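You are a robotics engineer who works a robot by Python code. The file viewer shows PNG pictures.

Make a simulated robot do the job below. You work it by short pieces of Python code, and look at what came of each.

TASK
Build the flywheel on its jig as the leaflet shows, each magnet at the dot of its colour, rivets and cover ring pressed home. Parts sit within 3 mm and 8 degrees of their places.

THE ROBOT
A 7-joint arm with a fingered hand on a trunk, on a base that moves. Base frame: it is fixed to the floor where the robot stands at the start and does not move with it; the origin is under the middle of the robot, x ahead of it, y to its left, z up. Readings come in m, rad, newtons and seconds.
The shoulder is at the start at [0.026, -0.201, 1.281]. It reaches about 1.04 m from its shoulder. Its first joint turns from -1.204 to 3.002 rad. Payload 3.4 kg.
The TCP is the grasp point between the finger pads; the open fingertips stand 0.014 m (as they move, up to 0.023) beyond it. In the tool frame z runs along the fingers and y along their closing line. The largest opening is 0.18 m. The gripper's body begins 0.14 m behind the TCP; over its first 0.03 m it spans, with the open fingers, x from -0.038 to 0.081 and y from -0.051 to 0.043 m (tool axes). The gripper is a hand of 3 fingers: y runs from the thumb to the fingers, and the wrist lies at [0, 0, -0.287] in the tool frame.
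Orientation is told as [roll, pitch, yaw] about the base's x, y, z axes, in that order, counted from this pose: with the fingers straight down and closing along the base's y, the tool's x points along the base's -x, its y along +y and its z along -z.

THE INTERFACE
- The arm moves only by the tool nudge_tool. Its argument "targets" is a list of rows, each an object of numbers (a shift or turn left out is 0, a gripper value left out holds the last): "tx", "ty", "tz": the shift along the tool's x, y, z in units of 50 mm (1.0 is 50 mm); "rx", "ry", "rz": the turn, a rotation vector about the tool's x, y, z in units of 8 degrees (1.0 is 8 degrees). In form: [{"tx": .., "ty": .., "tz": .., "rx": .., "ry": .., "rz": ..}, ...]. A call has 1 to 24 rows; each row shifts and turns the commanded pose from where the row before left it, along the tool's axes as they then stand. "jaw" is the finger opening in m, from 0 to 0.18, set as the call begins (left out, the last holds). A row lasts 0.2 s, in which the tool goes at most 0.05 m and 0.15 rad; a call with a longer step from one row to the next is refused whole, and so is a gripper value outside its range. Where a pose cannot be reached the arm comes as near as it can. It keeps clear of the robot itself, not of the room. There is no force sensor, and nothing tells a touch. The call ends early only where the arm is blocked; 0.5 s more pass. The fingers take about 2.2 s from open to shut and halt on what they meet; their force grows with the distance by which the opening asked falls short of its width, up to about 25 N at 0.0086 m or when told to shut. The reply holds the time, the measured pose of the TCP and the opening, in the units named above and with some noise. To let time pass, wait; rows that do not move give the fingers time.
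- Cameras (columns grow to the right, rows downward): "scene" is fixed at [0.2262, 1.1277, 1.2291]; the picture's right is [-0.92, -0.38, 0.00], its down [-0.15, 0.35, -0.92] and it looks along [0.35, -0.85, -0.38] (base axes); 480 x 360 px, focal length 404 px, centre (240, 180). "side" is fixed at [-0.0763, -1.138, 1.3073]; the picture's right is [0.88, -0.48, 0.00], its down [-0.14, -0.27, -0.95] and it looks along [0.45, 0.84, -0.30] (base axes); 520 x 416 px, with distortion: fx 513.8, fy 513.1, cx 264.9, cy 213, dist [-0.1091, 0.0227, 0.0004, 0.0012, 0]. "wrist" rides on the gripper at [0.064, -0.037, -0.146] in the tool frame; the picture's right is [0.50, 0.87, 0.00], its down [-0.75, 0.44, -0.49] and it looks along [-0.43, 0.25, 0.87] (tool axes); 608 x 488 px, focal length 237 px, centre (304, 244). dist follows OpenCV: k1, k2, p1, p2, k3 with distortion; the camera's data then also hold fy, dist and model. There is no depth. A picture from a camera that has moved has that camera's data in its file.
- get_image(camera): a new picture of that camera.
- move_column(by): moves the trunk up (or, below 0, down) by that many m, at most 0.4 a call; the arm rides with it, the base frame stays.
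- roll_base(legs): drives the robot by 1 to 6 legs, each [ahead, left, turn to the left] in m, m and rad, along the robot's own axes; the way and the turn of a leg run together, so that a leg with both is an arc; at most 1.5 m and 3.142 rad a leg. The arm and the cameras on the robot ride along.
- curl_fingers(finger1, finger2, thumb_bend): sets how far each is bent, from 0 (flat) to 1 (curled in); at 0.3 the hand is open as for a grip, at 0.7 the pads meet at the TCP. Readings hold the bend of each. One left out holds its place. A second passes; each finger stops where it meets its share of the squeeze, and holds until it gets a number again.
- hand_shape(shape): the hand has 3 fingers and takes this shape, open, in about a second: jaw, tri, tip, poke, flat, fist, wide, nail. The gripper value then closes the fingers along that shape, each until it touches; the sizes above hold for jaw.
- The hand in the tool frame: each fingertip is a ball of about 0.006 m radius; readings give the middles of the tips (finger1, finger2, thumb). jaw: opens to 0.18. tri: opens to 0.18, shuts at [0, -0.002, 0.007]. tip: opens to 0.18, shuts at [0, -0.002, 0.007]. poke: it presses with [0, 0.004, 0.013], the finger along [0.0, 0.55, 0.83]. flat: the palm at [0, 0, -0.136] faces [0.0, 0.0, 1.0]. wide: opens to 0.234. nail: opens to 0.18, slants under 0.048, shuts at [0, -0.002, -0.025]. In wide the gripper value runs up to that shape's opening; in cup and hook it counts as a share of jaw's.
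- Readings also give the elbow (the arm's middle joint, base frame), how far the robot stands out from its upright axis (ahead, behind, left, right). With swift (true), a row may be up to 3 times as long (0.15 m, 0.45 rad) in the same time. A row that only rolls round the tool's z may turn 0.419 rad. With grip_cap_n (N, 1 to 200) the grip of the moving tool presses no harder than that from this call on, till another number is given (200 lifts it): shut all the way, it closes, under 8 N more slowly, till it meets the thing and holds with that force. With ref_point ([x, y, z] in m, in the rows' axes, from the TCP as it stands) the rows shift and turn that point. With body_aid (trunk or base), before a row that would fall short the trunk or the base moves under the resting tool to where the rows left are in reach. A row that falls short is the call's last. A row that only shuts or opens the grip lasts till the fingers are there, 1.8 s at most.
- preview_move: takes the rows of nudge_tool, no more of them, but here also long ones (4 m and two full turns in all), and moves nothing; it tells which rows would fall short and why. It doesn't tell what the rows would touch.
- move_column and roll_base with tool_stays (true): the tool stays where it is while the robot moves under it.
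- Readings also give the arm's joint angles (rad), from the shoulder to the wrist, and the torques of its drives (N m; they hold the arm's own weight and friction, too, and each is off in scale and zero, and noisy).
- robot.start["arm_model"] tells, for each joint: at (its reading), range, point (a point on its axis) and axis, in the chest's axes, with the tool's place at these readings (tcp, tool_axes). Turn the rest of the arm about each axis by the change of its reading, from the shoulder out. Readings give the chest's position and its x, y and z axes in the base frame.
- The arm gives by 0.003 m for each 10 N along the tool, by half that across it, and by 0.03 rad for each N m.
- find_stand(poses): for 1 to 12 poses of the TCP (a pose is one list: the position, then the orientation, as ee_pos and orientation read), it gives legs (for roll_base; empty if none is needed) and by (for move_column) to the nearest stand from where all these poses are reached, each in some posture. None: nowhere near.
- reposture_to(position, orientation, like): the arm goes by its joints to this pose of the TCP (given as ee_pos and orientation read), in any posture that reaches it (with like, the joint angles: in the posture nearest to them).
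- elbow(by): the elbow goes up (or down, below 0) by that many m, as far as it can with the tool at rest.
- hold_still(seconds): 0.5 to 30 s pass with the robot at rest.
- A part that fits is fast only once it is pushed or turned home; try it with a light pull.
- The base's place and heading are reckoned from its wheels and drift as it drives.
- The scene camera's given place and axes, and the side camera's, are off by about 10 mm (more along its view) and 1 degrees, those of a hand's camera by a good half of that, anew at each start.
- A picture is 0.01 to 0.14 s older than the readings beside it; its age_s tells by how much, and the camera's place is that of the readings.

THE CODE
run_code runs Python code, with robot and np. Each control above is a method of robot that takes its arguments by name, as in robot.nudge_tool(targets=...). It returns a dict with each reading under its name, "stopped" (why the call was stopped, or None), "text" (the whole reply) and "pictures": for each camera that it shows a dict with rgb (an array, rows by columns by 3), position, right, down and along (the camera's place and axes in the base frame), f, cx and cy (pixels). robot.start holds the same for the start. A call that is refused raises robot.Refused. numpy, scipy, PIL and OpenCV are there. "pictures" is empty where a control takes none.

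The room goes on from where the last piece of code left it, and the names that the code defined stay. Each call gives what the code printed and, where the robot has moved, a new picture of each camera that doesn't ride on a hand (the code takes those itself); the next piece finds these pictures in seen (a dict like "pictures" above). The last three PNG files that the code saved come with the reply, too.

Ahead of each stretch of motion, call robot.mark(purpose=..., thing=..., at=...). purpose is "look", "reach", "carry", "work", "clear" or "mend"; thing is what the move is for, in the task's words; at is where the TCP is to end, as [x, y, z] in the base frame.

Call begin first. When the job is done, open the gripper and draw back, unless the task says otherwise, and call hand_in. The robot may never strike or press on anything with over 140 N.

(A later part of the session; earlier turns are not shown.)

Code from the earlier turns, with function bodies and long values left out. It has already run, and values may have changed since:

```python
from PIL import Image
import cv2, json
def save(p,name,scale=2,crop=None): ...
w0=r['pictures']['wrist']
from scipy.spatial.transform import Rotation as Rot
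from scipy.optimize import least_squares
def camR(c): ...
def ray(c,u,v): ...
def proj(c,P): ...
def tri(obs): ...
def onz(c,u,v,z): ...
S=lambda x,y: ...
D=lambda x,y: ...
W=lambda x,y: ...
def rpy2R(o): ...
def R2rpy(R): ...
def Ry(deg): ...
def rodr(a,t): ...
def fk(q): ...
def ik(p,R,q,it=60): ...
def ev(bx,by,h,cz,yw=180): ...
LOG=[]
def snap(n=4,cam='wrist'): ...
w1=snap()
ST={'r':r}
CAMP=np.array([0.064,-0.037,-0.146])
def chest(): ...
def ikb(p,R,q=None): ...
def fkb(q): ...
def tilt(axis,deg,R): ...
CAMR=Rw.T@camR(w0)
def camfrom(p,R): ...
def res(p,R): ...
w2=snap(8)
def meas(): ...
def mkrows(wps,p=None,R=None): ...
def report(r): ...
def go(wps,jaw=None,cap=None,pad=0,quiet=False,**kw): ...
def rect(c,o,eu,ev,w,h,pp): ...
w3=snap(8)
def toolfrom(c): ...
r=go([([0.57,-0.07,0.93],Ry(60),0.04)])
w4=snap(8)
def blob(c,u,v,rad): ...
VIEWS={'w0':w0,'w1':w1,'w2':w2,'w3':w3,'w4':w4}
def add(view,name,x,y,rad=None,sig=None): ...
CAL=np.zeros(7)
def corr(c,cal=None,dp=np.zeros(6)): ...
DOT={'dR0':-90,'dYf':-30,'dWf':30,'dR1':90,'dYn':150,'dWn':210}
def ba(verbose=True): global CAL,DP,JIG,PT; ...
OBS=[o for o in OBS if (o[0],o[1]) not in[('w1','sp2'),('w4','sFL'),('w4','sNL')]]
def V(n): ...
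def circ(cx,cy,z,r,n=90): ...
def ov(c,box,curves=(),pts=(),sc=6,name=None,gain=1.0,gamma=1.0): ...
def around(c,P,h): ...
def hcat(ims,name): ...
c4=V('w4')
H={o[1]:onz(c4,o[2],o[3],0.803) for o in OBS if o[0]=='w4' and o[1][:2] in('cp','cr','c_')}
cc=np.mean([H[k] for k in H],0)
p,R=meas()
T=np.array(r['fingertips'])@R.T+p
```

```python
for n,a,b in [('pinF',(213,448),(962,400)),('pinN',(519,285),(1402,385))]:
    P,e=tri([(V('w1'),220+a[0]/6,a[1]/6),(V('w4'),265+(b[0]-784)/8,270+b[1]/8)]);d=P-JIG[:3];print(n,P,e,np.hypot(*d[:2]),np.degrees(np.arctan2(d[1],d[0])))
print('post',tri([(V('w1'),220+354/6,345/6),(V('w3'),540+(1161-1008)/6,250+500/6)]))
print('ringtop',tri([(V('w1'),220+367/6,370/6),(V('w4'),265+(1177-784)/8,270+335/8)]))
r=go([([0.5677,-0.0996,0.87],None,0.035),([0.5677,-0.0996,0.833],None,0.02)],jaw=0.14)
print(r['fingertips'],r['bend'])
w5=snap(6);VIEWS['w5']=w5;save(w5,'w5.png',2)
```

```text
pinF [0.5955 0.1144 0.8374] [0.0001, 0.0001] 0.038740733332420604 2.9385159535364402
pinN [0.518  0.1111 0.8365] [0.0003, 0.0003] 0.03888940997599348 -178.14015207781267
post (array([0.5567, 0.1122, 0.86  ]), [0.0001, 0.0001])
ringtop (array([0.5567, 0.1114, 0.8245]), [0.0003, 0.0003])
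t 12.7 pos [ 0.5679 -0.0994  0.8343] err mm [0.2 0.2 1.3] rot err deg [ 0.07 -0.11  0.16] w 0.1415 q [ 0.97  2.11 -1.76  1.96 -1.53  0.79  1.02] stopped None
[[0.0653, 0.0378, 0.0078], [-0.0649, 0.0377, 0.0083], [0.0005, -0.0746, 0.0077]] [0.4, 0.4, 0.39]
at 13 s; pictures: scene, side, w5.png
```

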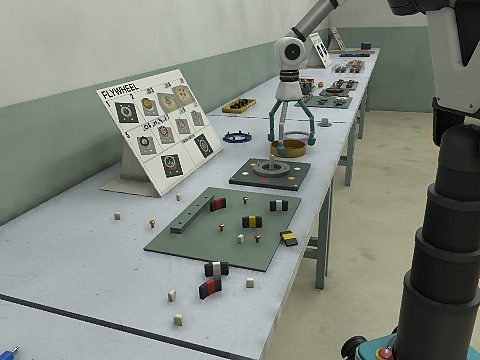

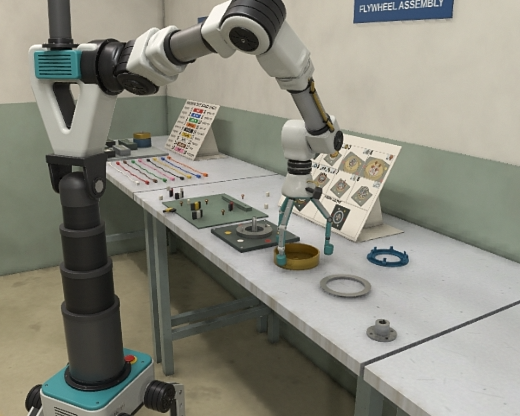

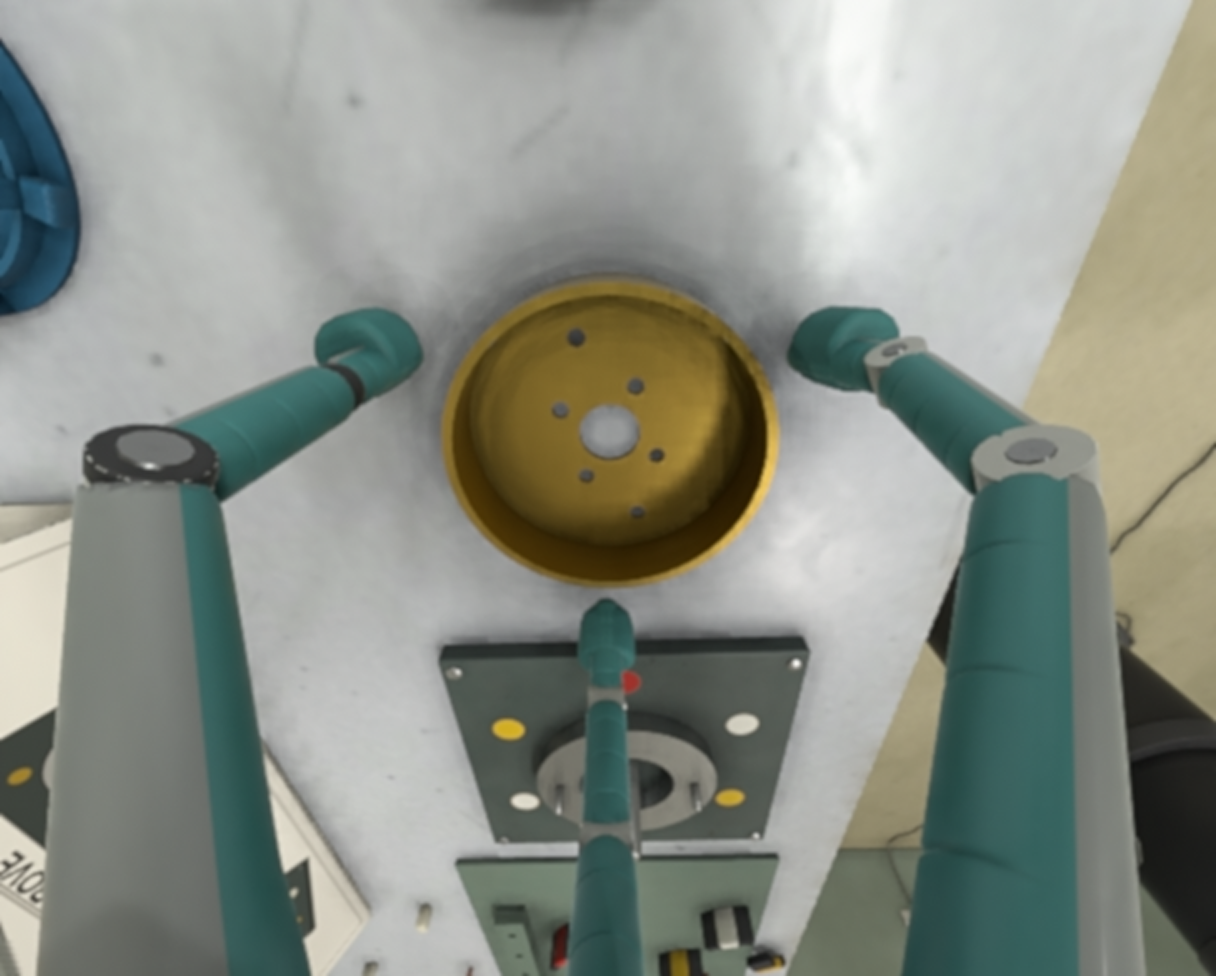

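```python
for n,x,y,rad in [('c_c',609,431,18),('cp1',576,337,6),('cp2',638,512,5),('cr1',636,386,6),('cr2',560,410,6),('cr3',586,476,5),('cr4',656,455,5),('dYf',509,729,11),('dWf',525,801,10),('dYn',730,798,10),('dWn',742,723,11),('sFR',454,673,None),('sNR',795,664,None),('matFR',457,860,None),('matNR',778,855,None)]: add('w5',n,x,y,rad)
ba()
```

```text
cal [ 0.0013 -0.0003 -0.0001 -0.0022 -0.0036  0.0009 -0.0002] sd [0.0031 0.0028 0.0025 0.0021 0.0022 0.0036 0.0031]
jig [0.556  0.1124 0.8143 0.0759 0.0382] sd [0.0021 0.0037 0.003  0.0003 0.0035] rms 0.4187568091135786
w0 [ -7.6  -4.5  -0.1  -0.2  -0.3 -14.2]
w1 [ 0.1 -0.3  0.3 -1.6  0.5 -1.1]
w2 [-0.2 -0.1 -0.2 -2.  -0.4  1. ]
w3 [ 0.4  0.6 -0.4  0.6  0.  -1.3]
w4 [-0.5  0.6 -0.1  2.   0.8  1.1]
w5 [ 0.5 -0.6  0.5  1.3  0.1  0.3]
c_c [ 0.5668 -0.0998  0.8018]
cp1 [ 0.5788 -0.1368  0.8048]
cp2 [ 0.5541 -0.061   0.8026]
cr1 [ 0.5569 -0.1193  0.8055]
cr2 [ 0.5858 -0.1096  0.8047]
cr3 [ 0.5762 -0.081   0.8058]
cr4 [ 0.5474 -0.0902  0.805 ]
h1 [0.6466 0.3481 0.8212]
h2 [0.6448 0.393  0.8214]
h3 [0.6432 0.4377 0.8213]
h4 [0.6414 0.4819 0.8218]
lBL [0.77   0.3503 0.8102]
matFL [0.6715 0.5733 0.8064]
matFR [0.6843 0.2589 0.8035]
matNR [0.4355 0.2495 0.803 ]
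rv4 [0.7062 0.4906 0.8125]
sFL [0.6381 0.2023 0.815 ]
sFR [0.6445 0.0286 0.8152]
sNR [0.4717 0.0223 0.8143]
sp1 [0.7252 0.3483 0.8085]
sp2 [0.8059 0.4813 0.8095]
at 13 s; pictures: none, as the robot has not moved
```

```python
def grip(jaw,cap=None,n=1):
    a=dict(targets=[dict(tx=0.)]*n,jaw=float(jaw))
    if cap is not None:a['grip_cap_n']=cap
    r=robot.nudge_tool(**a);ST['r']=r;LOG.append({k:v for k,v in r.items() if k!='pictures'});report(r);print('tips',r['fingertips'],r['bend']);return r
r=go([([0.5672,-0.0997,0.824],None,0.02)])
r=grip(0.095,cap=20)
w6=snap(4)
robot.mark(purpose='carry',thing='cup',at=[0.556,0.112,0.848])
r=go([([0.5672,-0.0997,0.84],None,0.016),([0.566,-0.085,0.895],Ry(68),0.03)])
print(r['fingertips'])
w7=snap(4);VIEWS['w7']=w7
hcat([ov(w6,(170,100,440,330),sc=3),ov(w7,(170,100,440,330),sc=3)],'a.png')
```

```text
t 13.3 pos [ 0.5676 -0.0995  0.8243] err mm [0.4 0.2 0.3] rot err deg [ 0.13 -0.01  0.16] w 0.1401 q [ 0.97  2.09 -1.78  1.95 -1.54  0.77  1.03] stopped None
t 14.6 pos [ 0.5679 -0.0996  0.8244] err mm [0.7 0.1 0.4] rot err deg [ 0.07 -0.11  0.16] w 0.1077 q [ 0.97  2.09 -1.77  1.95 -1.54  0.77  1.03] stopped None
tips [[0.0534, 0.0305, 0.0068], [-0.0521, 0.0302, 0.0074], [0.0007, -0.0609, 0.0065]] [0.45, 0.46, 0.47]
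t 15.8 pos [ 0.566  -0.0853  0.8953] err mm [ 0.  -0.3  0.3] rot err deg [ 0.35  0.1  -0.1 ] w 0.1077 q [ 0.99  2.2  -1.62  2.05 -1.49  0.93  0.89] stopped None
[[0.0534, 0.0305, 0.0068], [-0.0526, 0.0308, 0.0062], [0.0, -0.0594, 0.0066]]
at 16 s; pictures: scene, side, a.png
```

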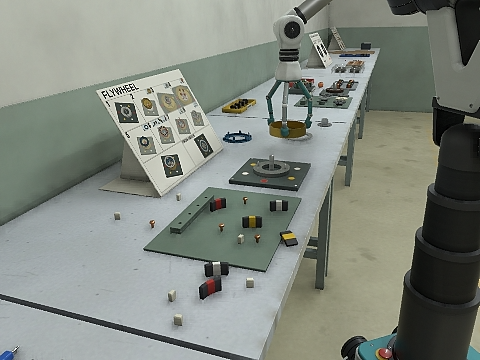

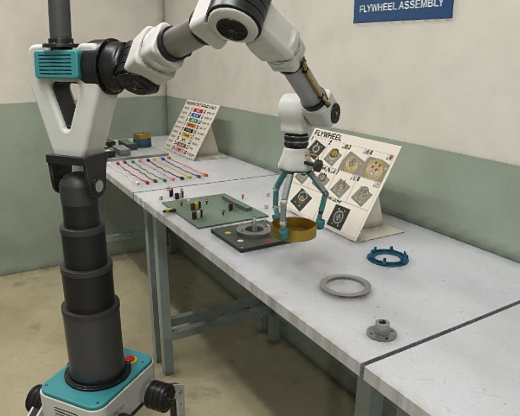

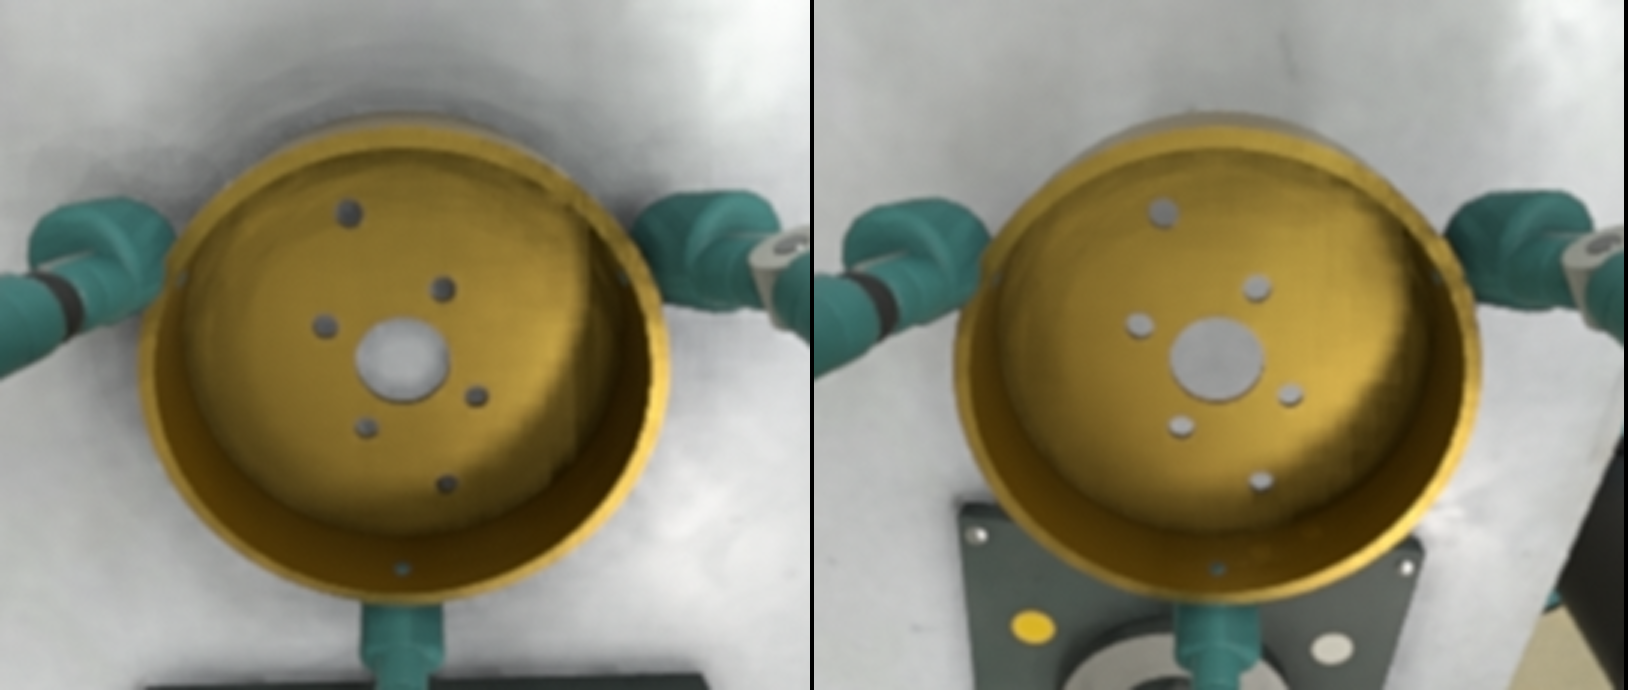

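```python
def camtool():
    return corr(camfrom(np.zeros(3),np.eye(3)))
def inhand(c,u,v,zt):
    return onz(camtool(),u,v,zt)
ch={}
for n,x,y,rad in [('c_c',1217,359,20),('cp1',1163,213,7),('cp2',1261,481,5.5),('cr1',1257,288,6.5),('cr2',1140,325,6.5),('cr3',1181,427,6),('cr4',1290,395,6)]:
    u,v=blob(w7,170+(x-814)/3,100+y/3,rad);ch[n]=(u,v);print(n,round(u,2),round(v,2),inhand(w7,u,v,0.0205))
a=inhand(w7,*ch['cp1'],0.0205);b=inhand(w7,*ch['cp2'],0.0205)
cen=np.mean([inhand(w7,*ch[k],0.0205) for k in ch],0);print(cen,np.linalg.norm(a-b))
for x,y in [(996,277),(1437,276),(1217,569)]:print(inhand(w7,170+(x-814)/3,100+y/3,0.007))
d=Ry(0)@(b-a);ang0=np.degrees(np.arctan2(d[1],d[0]));print('pin axis at yaw0',ang0)
yaw=180+np.degrees(JIG[4])-ang0;print(yaw)
RC=Ry(yaw);pt=np.r_[JIG[:2],0]-RC@np.r_[cen[:2],0];pt[2]=0.892
r=go([([0.562,0.0,0.905],Ry(100),0.04),(pt+[0,0,0.006],RC,0.035),(pt,None,0.01)])
w8=snap(6);VIEWS['w8']=w8;save(w8,'w8.png',2)
```

```text
c_c 304.51 219.4 [ 0.002  -0.0004  0.0205]
cp1 286.65 170.84 [ 0.0272 -0.0292  0.0205]
cp2 318.87 259.84 [-0.0239  0.0285  0.0205]
cr1 317.61 195.6 [ 0.0229 -0.0016  0.0205]
cr2 278.84 208.1 [ 0.0003 -0.0215  0.0205]
cr3 292.53 241.65 [-0.0197  0.001   0.0205]
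cr4 328.74 231.17 [0.0028 0.0211 0.0205]
[ 0.0017 -0.0003  0.0205] 0.0771006881863576
[-0.0005 -0.0554  0.007 ]
[0.0482 0.0286 0.007 ]
[-0.0481  0.0283  0.007 ]
pin axis at yaw0 48.44143675580917
133.74491272010937
t 18.2 pos [0.5557 0.1146 0.8921] err mm [1.1 1.2 0.1] rot err deg [-0.08  0.   -0.07] w 0.108 q [ 0.94  1.76 -1.31  2.24 -1.73  1.21  0.46] stopped None
at 18 s; pictures: scene, side, w8.png
```

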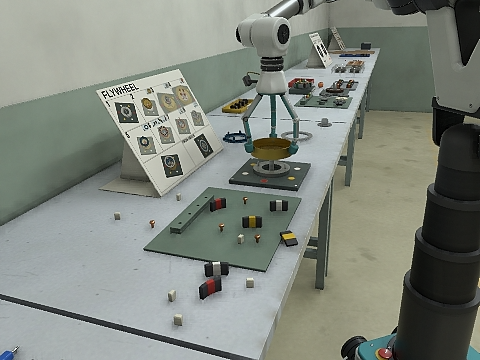

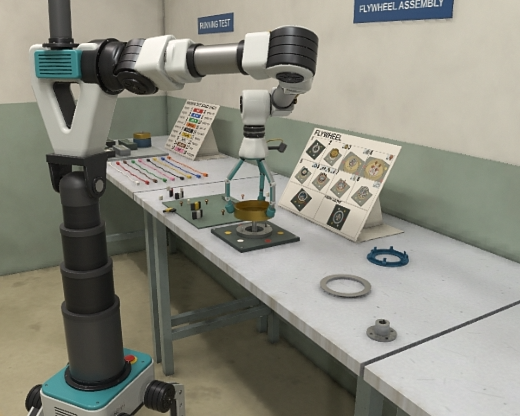

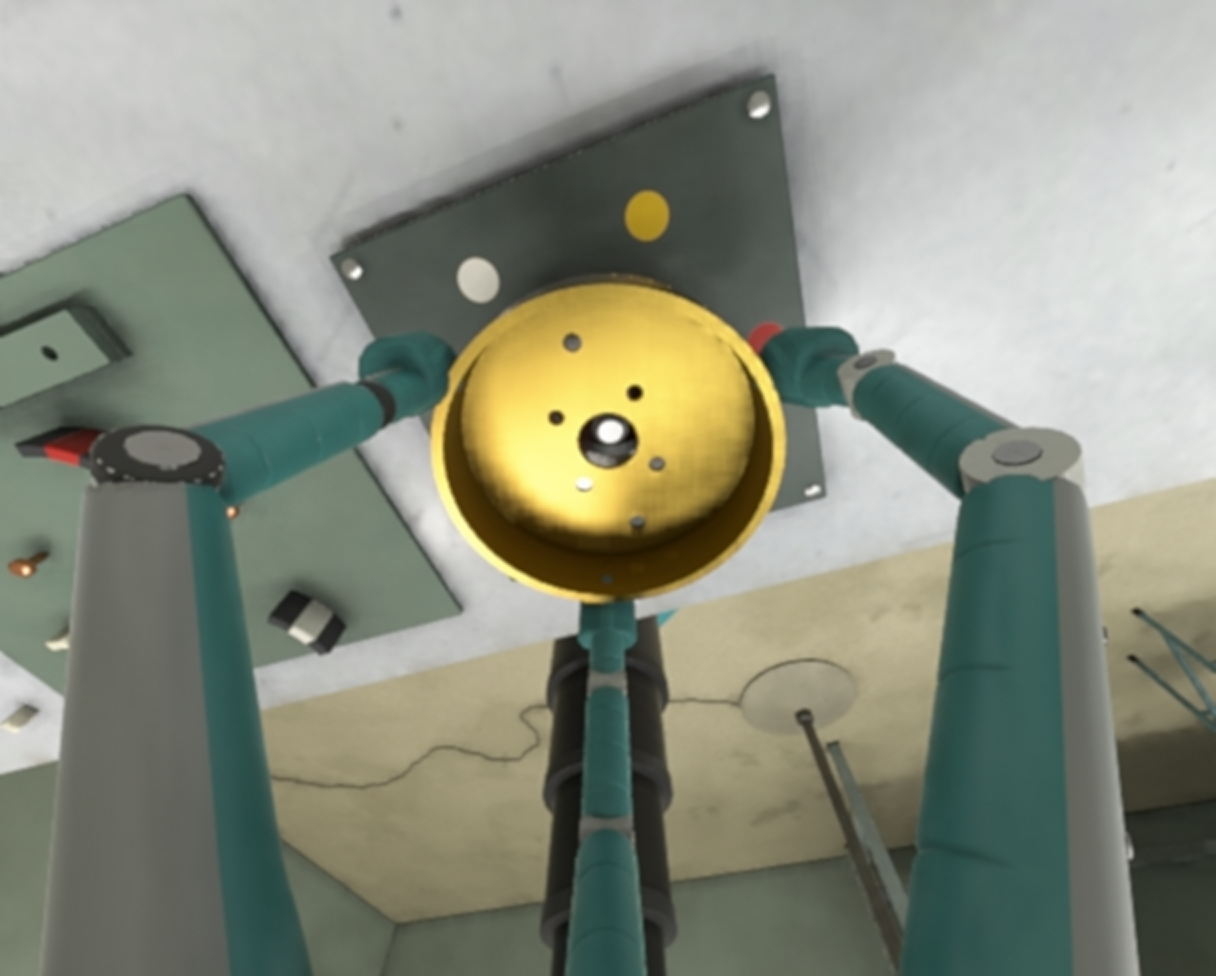

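```python
for n,x,y,rad in [('dYf',647,216,16),('dWf',478,280,16),('sFR',759,104,None),('sFL',352,269,None),('sNR',812,490,None),('h1',50,353,6),('matFR',188,195,None),('matNR',463,608,None),('post',610,431,9)]: add('w8',n,x,y,rad)
OBS+= [('w1','post',220+354/6,345/6,0.3),('w3','post',540+(1161-1008)/6,250+500/6,0.4)]
for n,x,y,rad in [('dYf',(170+(1033-814)/3)*2,(100+627/3)*2,11),('dWn',(170+(1332-814)/3)*2,(100+649/3)*2,11),('sFR',(170+(976-814)/3)*2,(100+535/3)*2,None),('sNR',(170+(1406-814)/3)*2,(100+567/3)*2,None)]: add('w7',n,x,y,rad)
ba()
c8=V('w8')
ch={}
for n,x,y,rad in [('cp1',572,343,7),('cp2',638,522,5.5),('cr1',635,392,6.5),('cr2',556,417,6.5),('cr3',584,484,6),('cr4',657,464,6)]:
    ch[n]=blob(w8,x/2,y/2,rad)
for zf in (0.872,0.869):
    Hh={k:onz(c8,*ch[k],zf) for k in ch};cen=np.mean(list(Hh.values()),0);d=Hh['cp2']-Hh['cp1']
    print(zf,cen,(cen-JIG[:3])[:2]*1000,np.linalg.norm(d),np.degrees(np.arctan2(d[1],d[0]))%360,180+np.degrees(JIG[4]))
print(PT['post'],np.linalg.norm(PT['cp1']-PT['cp2']),toolfrom(w8)[0])
```

```text
cal [ 0.0016  0.0002  0.0003 -0.0026 -0.0051  0.0004  0.0006] sd [0.0013 0.0009 0.0023 0.0018 0.002  0.0031 0.0028]
jig [0.5557 0.1128 0.8137 0.0759 0.0387] sd [0.001  0.001  0.0026 0.0002 0.0031] rms 0.5175451376356527
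w0 [ -8.1  -5.1  -0.2  -0.4   0.2 -14.1]
w1 [-0.  -0.4  0.5 -2.6  0.7 -0.6]
w2 [-0.3 -0.1 -0.1 -1.8 -0.2  0.7]
w3 [ 0.4  0.8 -0.   0.1 -0.2 -1.6]
w4 [-0.3  0.5 -0.1  1.2  0.3  1.1]
w5 [ 0.9 -0.5  0.4  0.2  0.   0.4]
w7 [-0.6  0.1  0.1  0.5  1.5  0.4]
w8 [ 0.2 -0.2 -0.6  1.8  3.1 -0.8]
c_c [ 0.5667 -0.0995  0.8012]
cp1 [ 0.5787 -0.1366  0.8043]
cp2 [ 0.5539 -0.0607  0.802 ]
cr1 [ 0.5568 -0.119   0.8049]
cr2 [ 0.5856 -0.1093  0.8042]
cr3 [ 0.576  -0.0807  0.8052]
cr4 [ 0.5473 -0.0899  0.8044]
h1 [0.6462 0.3486 0.8209]
h2 [0.6444 0.3934 0.821 ]
h3 [0.6427 0.4382 0.821 ]
h4 [0.6409 0.4824 0.8216]
lBL [0.7696 0.351  0.8098]
matFL [0.671  0.5738 0.8062]
matFR [0.6838 0.2592 0.8029]
matNR [0.4354 0.2498 0.802 ]
post [0.5554 0.1127 0.8605]
rv4 [0.7057 0.4912 0.8123]
sFL [0.6379 0.2028 0.8146]
sFR [0.6447 0.029  0.8145]
sNR [0.4715 0.0228 0.8133]
sp1 [0.7248 0.3489 0.8081]
sp2 [0.8055 0.482  0.8092]
0.872 [0.5558 0.1134 0.872 ] [0.0817 0.6318] 0.08191560042635289 181.671608888827 182.21986708986478
0.869 [0.5545 0.1138 0.869 ] [-1.2336  1.0137] 0.08341332143068407 181.671608888827 182.21986708986478
[0.5554 0.1127 0.8605] 0.07979757011146103 [0.5556 0.1145 0.891 ]
at 18 s; pictures: none, as the robot has not moved
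```

```python
print(ch)
def cupmodel(cx,cy,z,a,rp=0.039):
    C=[circ(cx,cy,z,0.0115),circ(cx,cy,z+0.026,0.0575),circ(cx,cy,z+0.026,0.0545)]
    for k in range(2):C.append(circ(cx+rp*np.cos(a+k*np.pi),cy+rp*np.sin(a+k*np.pi),z,0.003,20))
    for k in range(4):C.append(circ(cx+0.0215*np.cos(a+np.pi/4+k*np.pi/2),cy+0.0215*np.sin(a+np.pi/4+k*np.pi/2),z,0.003,20))
    return C
ov(c8,(210,130,400,310),cupmodel(JIG[0],JIG[1],0.8715,JIG[4])+[circ(JIG[0],JIG[1],0.8605,0.0055)],sc=7,name='a.png')
```

```text
{'cp1': (np.float64(285.9911667586408), np.float64(171.1246531460447)), 'cp2': (np.float64(319.58240320961113), np.float64(265.575426920461)), 'cr1': (np.float64(317.4603162959383), np.float64(196.47914884129415)), 'cr2': (np.float64(278.1538640590636), np.float64(208.9322569743308)), 'cr3': (np.float64(291.9692125364973), np.float64(241.40883606330215)), 'cr4': (np.float64(328.7073832675146), np.float64(232.2047716470775))}
at 18 s; pictures: a.png
```

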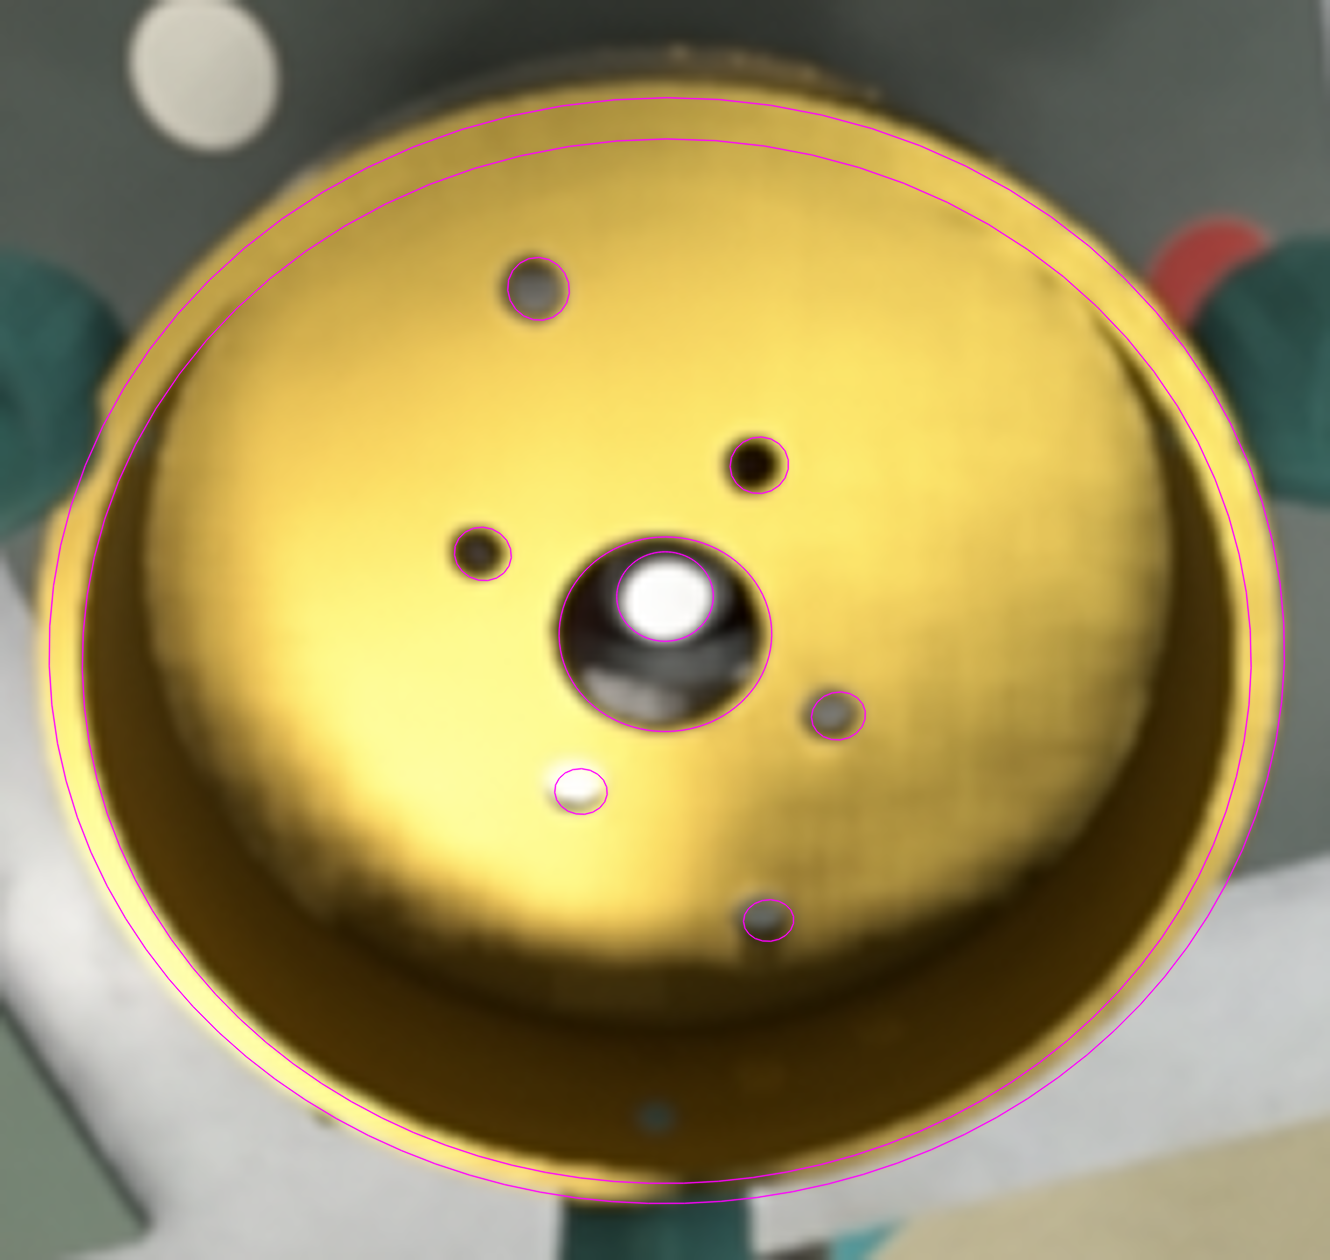

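```python
pt=ST['p']+[-0.0001,-0.0005,0]
r=go([([pt[0],pt[1],0.8615],None,0.012)])
w9=snap(6);VIEWS['w9']=w9
c9=corr(w9);pins=[[JIG[0]+s*0.039*np.cos(JIG[4]),JIG[1]+s*0.039*np.sin(JIG[4]),0.837] for s in(1,-1)]
ov(c9,(200,70,420,310),pts=pins+[PT['post']],sc=5,name='a.png')
```

```text
t 19.1 pos [0.5566 0.1134 0.8605] err mm [ 2.1  0.5 -1. ] rot err deg [0.04 0.2  0.1 ] w 0.1079 q [ 0.9   1.72 -1.35  2.21 -1.78  1.15  0.48] stopped None
at 19 s; pictures: scene, side, a.png
```

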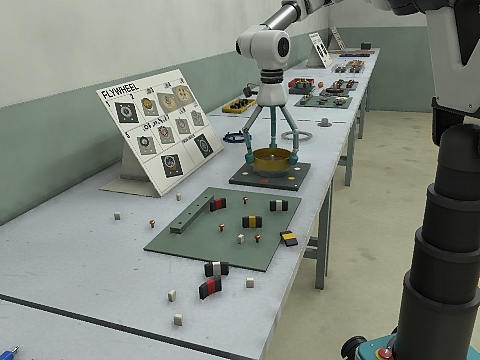

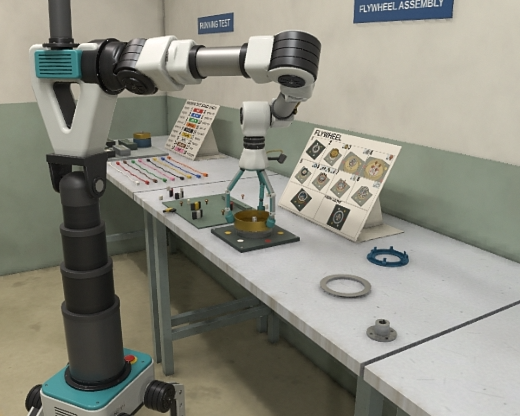

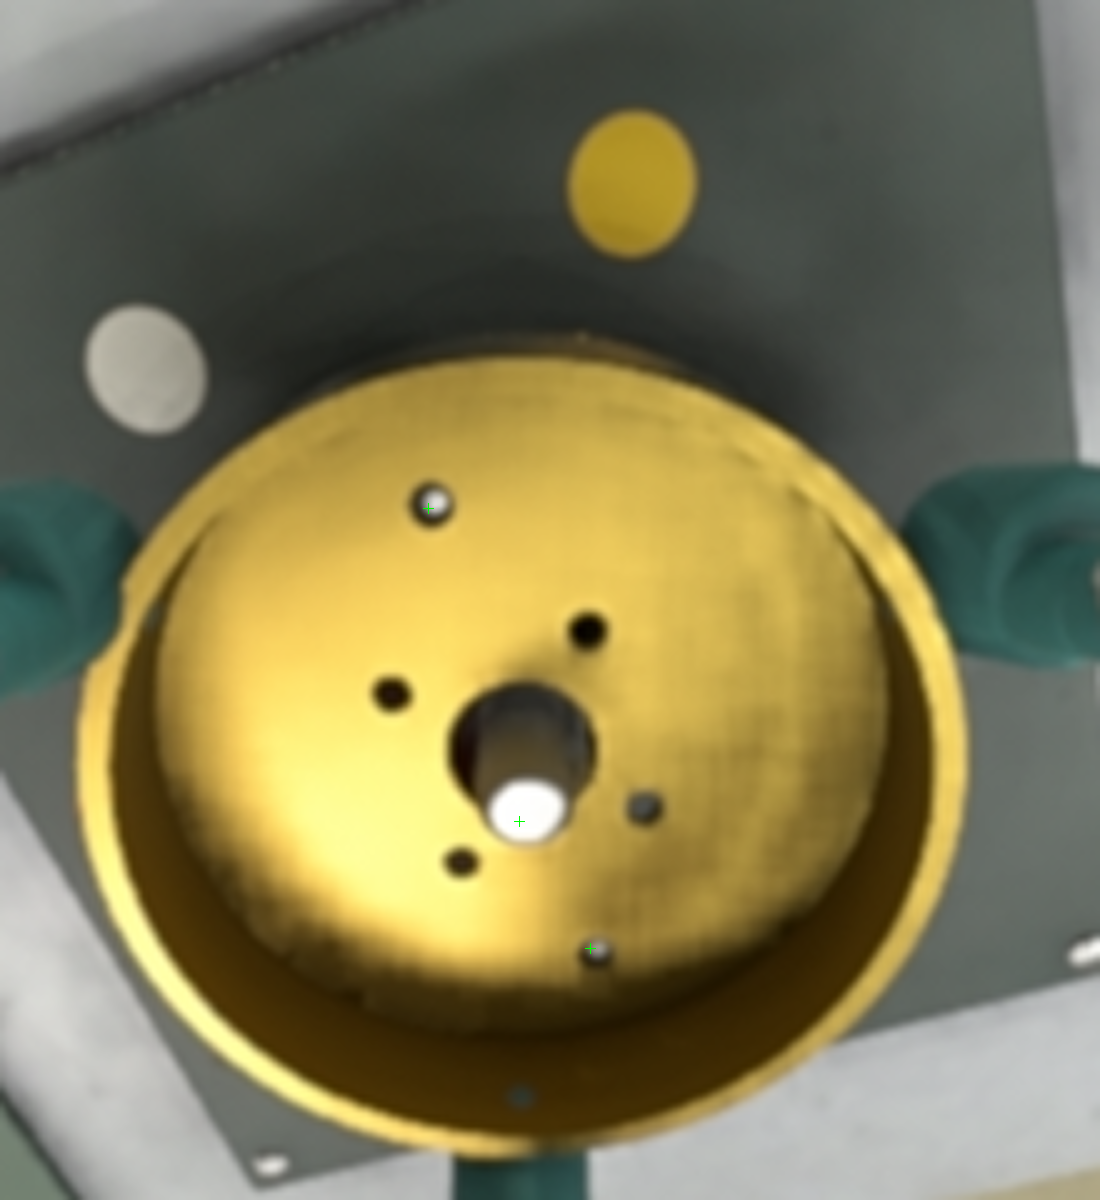

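```python
r=go([([pt[0],pt[1]-0.0003,0.8455],None,0.006)])
print(r['joint torques'],LOG[-2]['joint torques'])
w10=snap(6);VIEWS['w10']=w10
ov(corr(w10),(180,50,440,310),cupmodel(JIG[0],JIG[1],0.8275,JIG[4]),sc=4,name='a.png')
```

```text
t 20.2 pos [0.5555 0.1134 0.849 ] err mm [1.  0.8 3.5] rot err deg [ 0.08  0.16 -0.02] w 0.1079 q [ 0.88  1.7  -1.36  2.19 -1.81  1.13  0.49] stopped None
[4.11, 10.02, 7.53, 3.93, 1.11, -0.51, -0.12] [5.74, 10.4, 9.31, 3.03, 1.0, -0.19, -0.08]
at 20 s; pictures: scene, side, a.png
```

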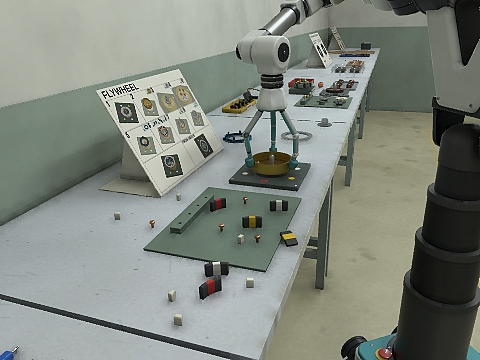

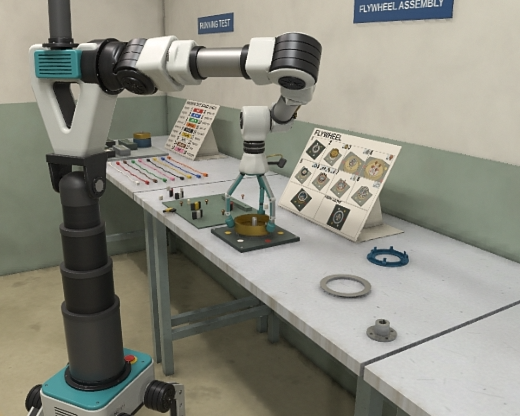

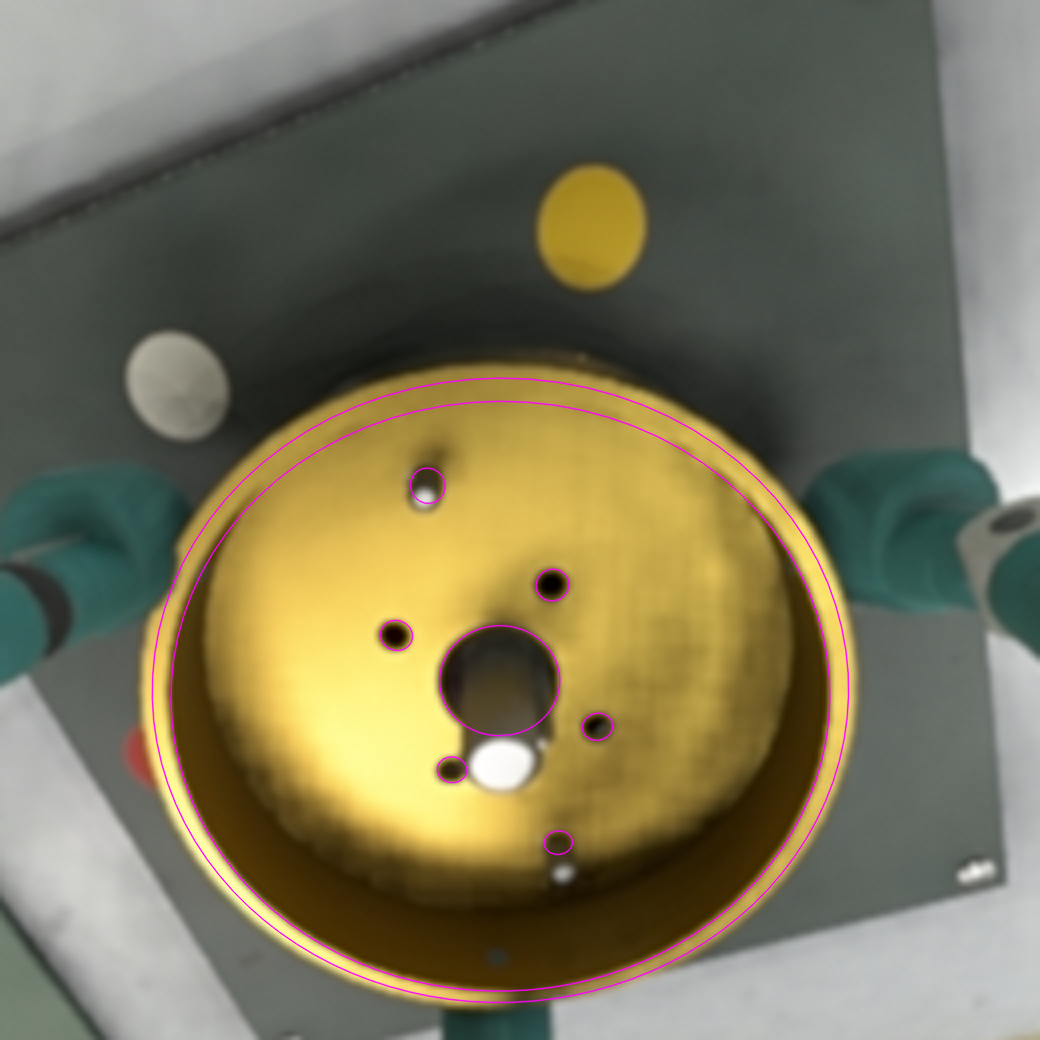

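```python
robot.mark(purpose='clear',thing='cup',at=[0.555,0.105,0.91])
r=grip(0.132)
r=go([([pt[0],pt[1],0.885],None,0.02),([0.556,0.09,0.915],Ry(126),0.03)])
w11=snap(6);VIEWS['w11']=w11
c0=V('w0');hub=np.array([0.52,-0.483,0.815])
Image.fromarray(rect(c0,np.array([0.58,-0.42,0.83]),np.array([0,-1,0]),np.array([-1,0,0]),0.12,0.12,6000)).save('a.png')
sd=snap(8,'side');save(sd,'b.png',12,(355,310,405,350));save(w11,'w11.png',2)
```

```text
t 22.0 pos [0.5554 0.1138 0.8449] err mm [ 0.9  1.2 -0.6] rot err deg [0.08 0.16 0.1 ] w 0.1307 q [ 0.88  1.7  -1.36  2.19 -1.81  1.12  0.48] stopped None
tips [[0.0633, 0.0357, 0.0082], [-0.0615, 0.0363, 0.007], [-0.0001, -0.0728, 0.0073]] [0.41, 0.41, 0.41]
t 23.3 pos [0.5571 0.0901 0.9159] err mm [1.1 0.1 0.9] rot err deg [ 0.08 -0.01  0.17] w 0.1307 q [ 0.99  1.86 -1.33  2.25 -1.66  1.21  0.49] stopped None
at 23 s; pictures: scene, side, a.png, b.png, w11.png
```

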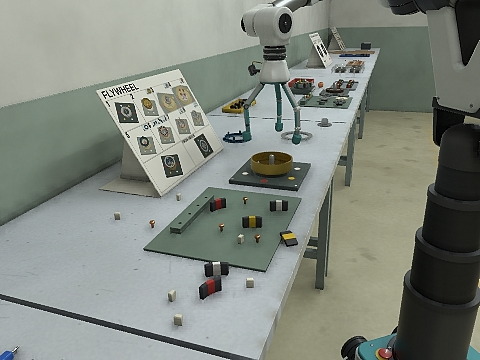

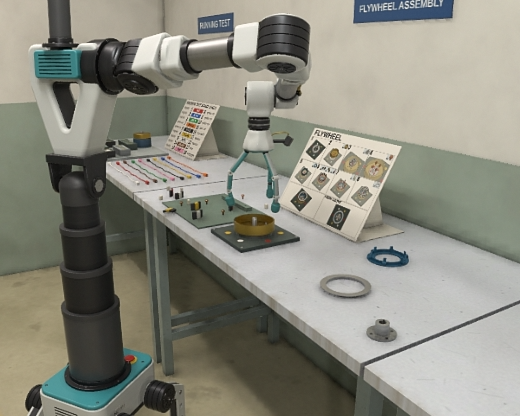

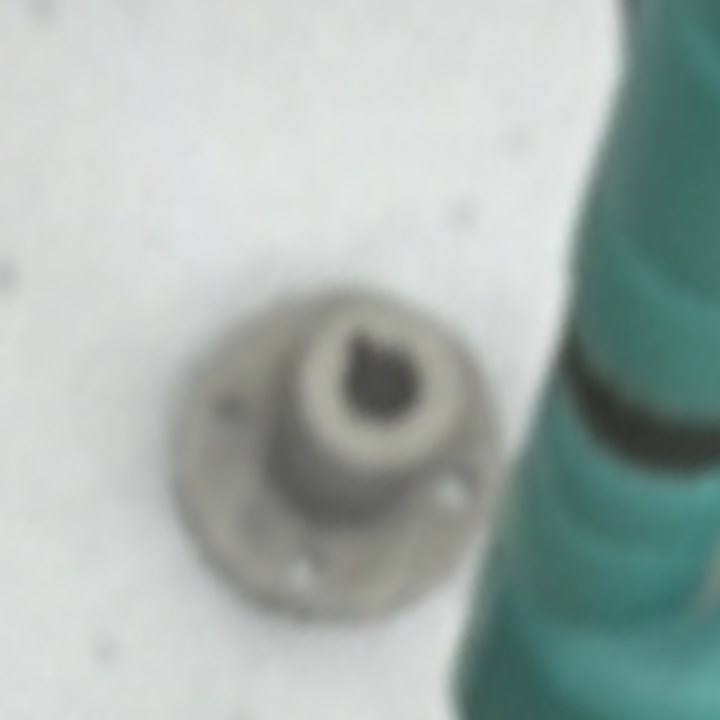

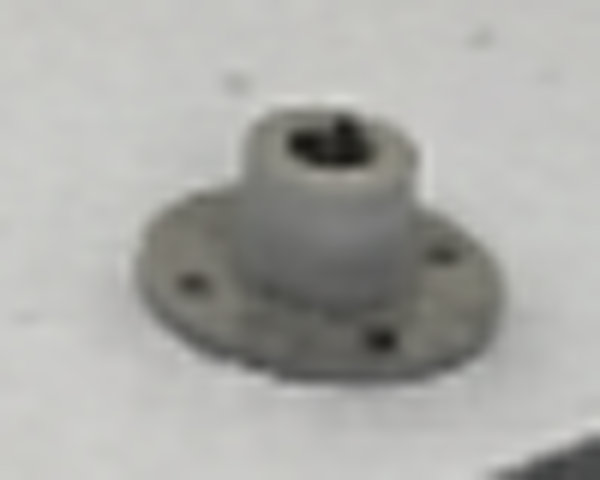

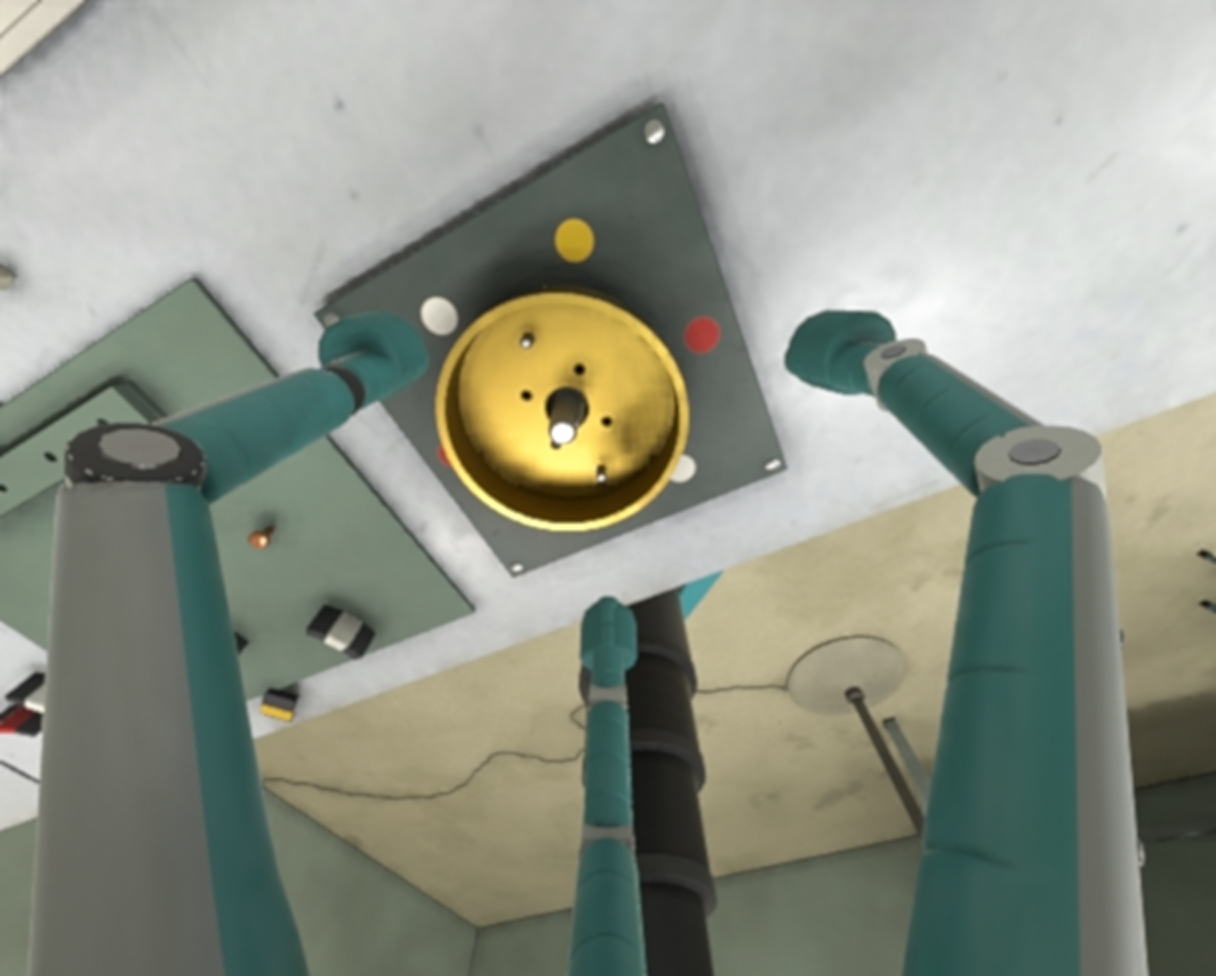

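```python
def prev(wps):
    rows,_=mkrows(wps);return robot.preview_move(targets=rows[:24])['text']
wps=[([0.56,-0.2,0.92],Ry(143),0.045),([0.518,-0.47,0.895],Ry(160),0.045),([0.5165,-0.483,0.875],None,0.025)]
t=prev(wps);print(t)
```

```text
every row is in reach
fingertips at the last pose, as now bent (base frame): [[0.563, -0.538, 0.867], [0.446, -0.496, 0.868], [0.541, -0.415, 0.868]]
at 23 s; pictures: scene, side
```

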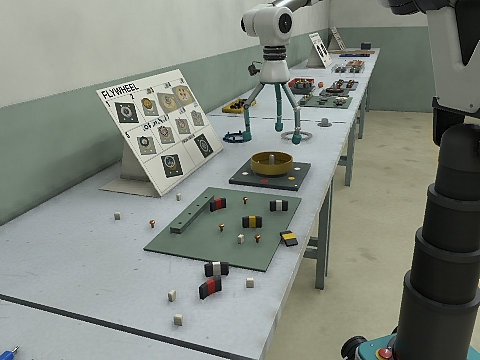

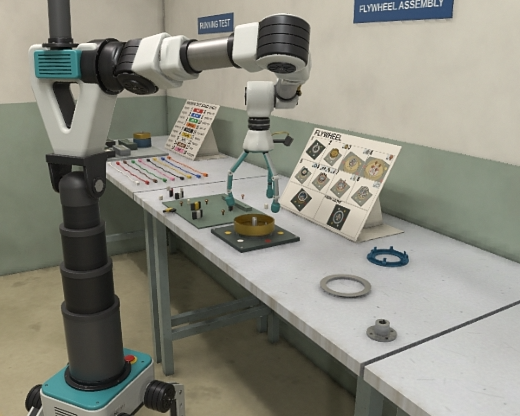

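```python
robot.mark(purpose='reach',thing='hub',at=[0.5165,-0.483,0.83])
r=go(wps,jaw=0.056)
print(r['fingertips'])
w12=snap(6);VIEWS['w12']=w12;save(w12,'w12.png',2)
def top(c,P,half,pp=8000,grid=True,curves=()):
    im=np.ascontiguousarray(rect(c,np.array([P[0]+half,P[1]+half,P[2]]),np.array([0,-1,0]),np.array([-1,0,0]),2*half,2*half,pp));n=im.shape[0]
    for C in curves:
        uv=np.c_[(P[1]+half-C[:,1])*pp,(P[0]+half-C[:,0])*pp];cv2.polylines(im,[(uv*16).astype(np.int32)],False,(255,0,255),1,cv2.LINE_AA,4)
    if grid:cv2.drawMarker(im,(n//2,n//2),(0,255,0),cv2.MARKER_CROSS,14,1)
    return im
hcat([top(corr(w12),[0.5165,-0.483,0.807],0.04),top(corr(w12),[0.5165,-0.483,0.83],0.04)],'a.png')
```

```text
t 27.5 pos [ 0.518  -0.482   0.8737] err mm [ 1.5  1.  -1.3] rot err deg [-0.11  0.04 -0.09] w 0.0549 q [ 1.47  2.33 -2.05  0.99 -1.17  1.16 -1.97] stopped None
[[0.0294, 0.017, 0.0079], [-0.0302, 0.0161, 0.0067], [0.0001, -0.0337, 0.0074]]
at 27 s; pictures: scene, side, w12.png, a.png
```

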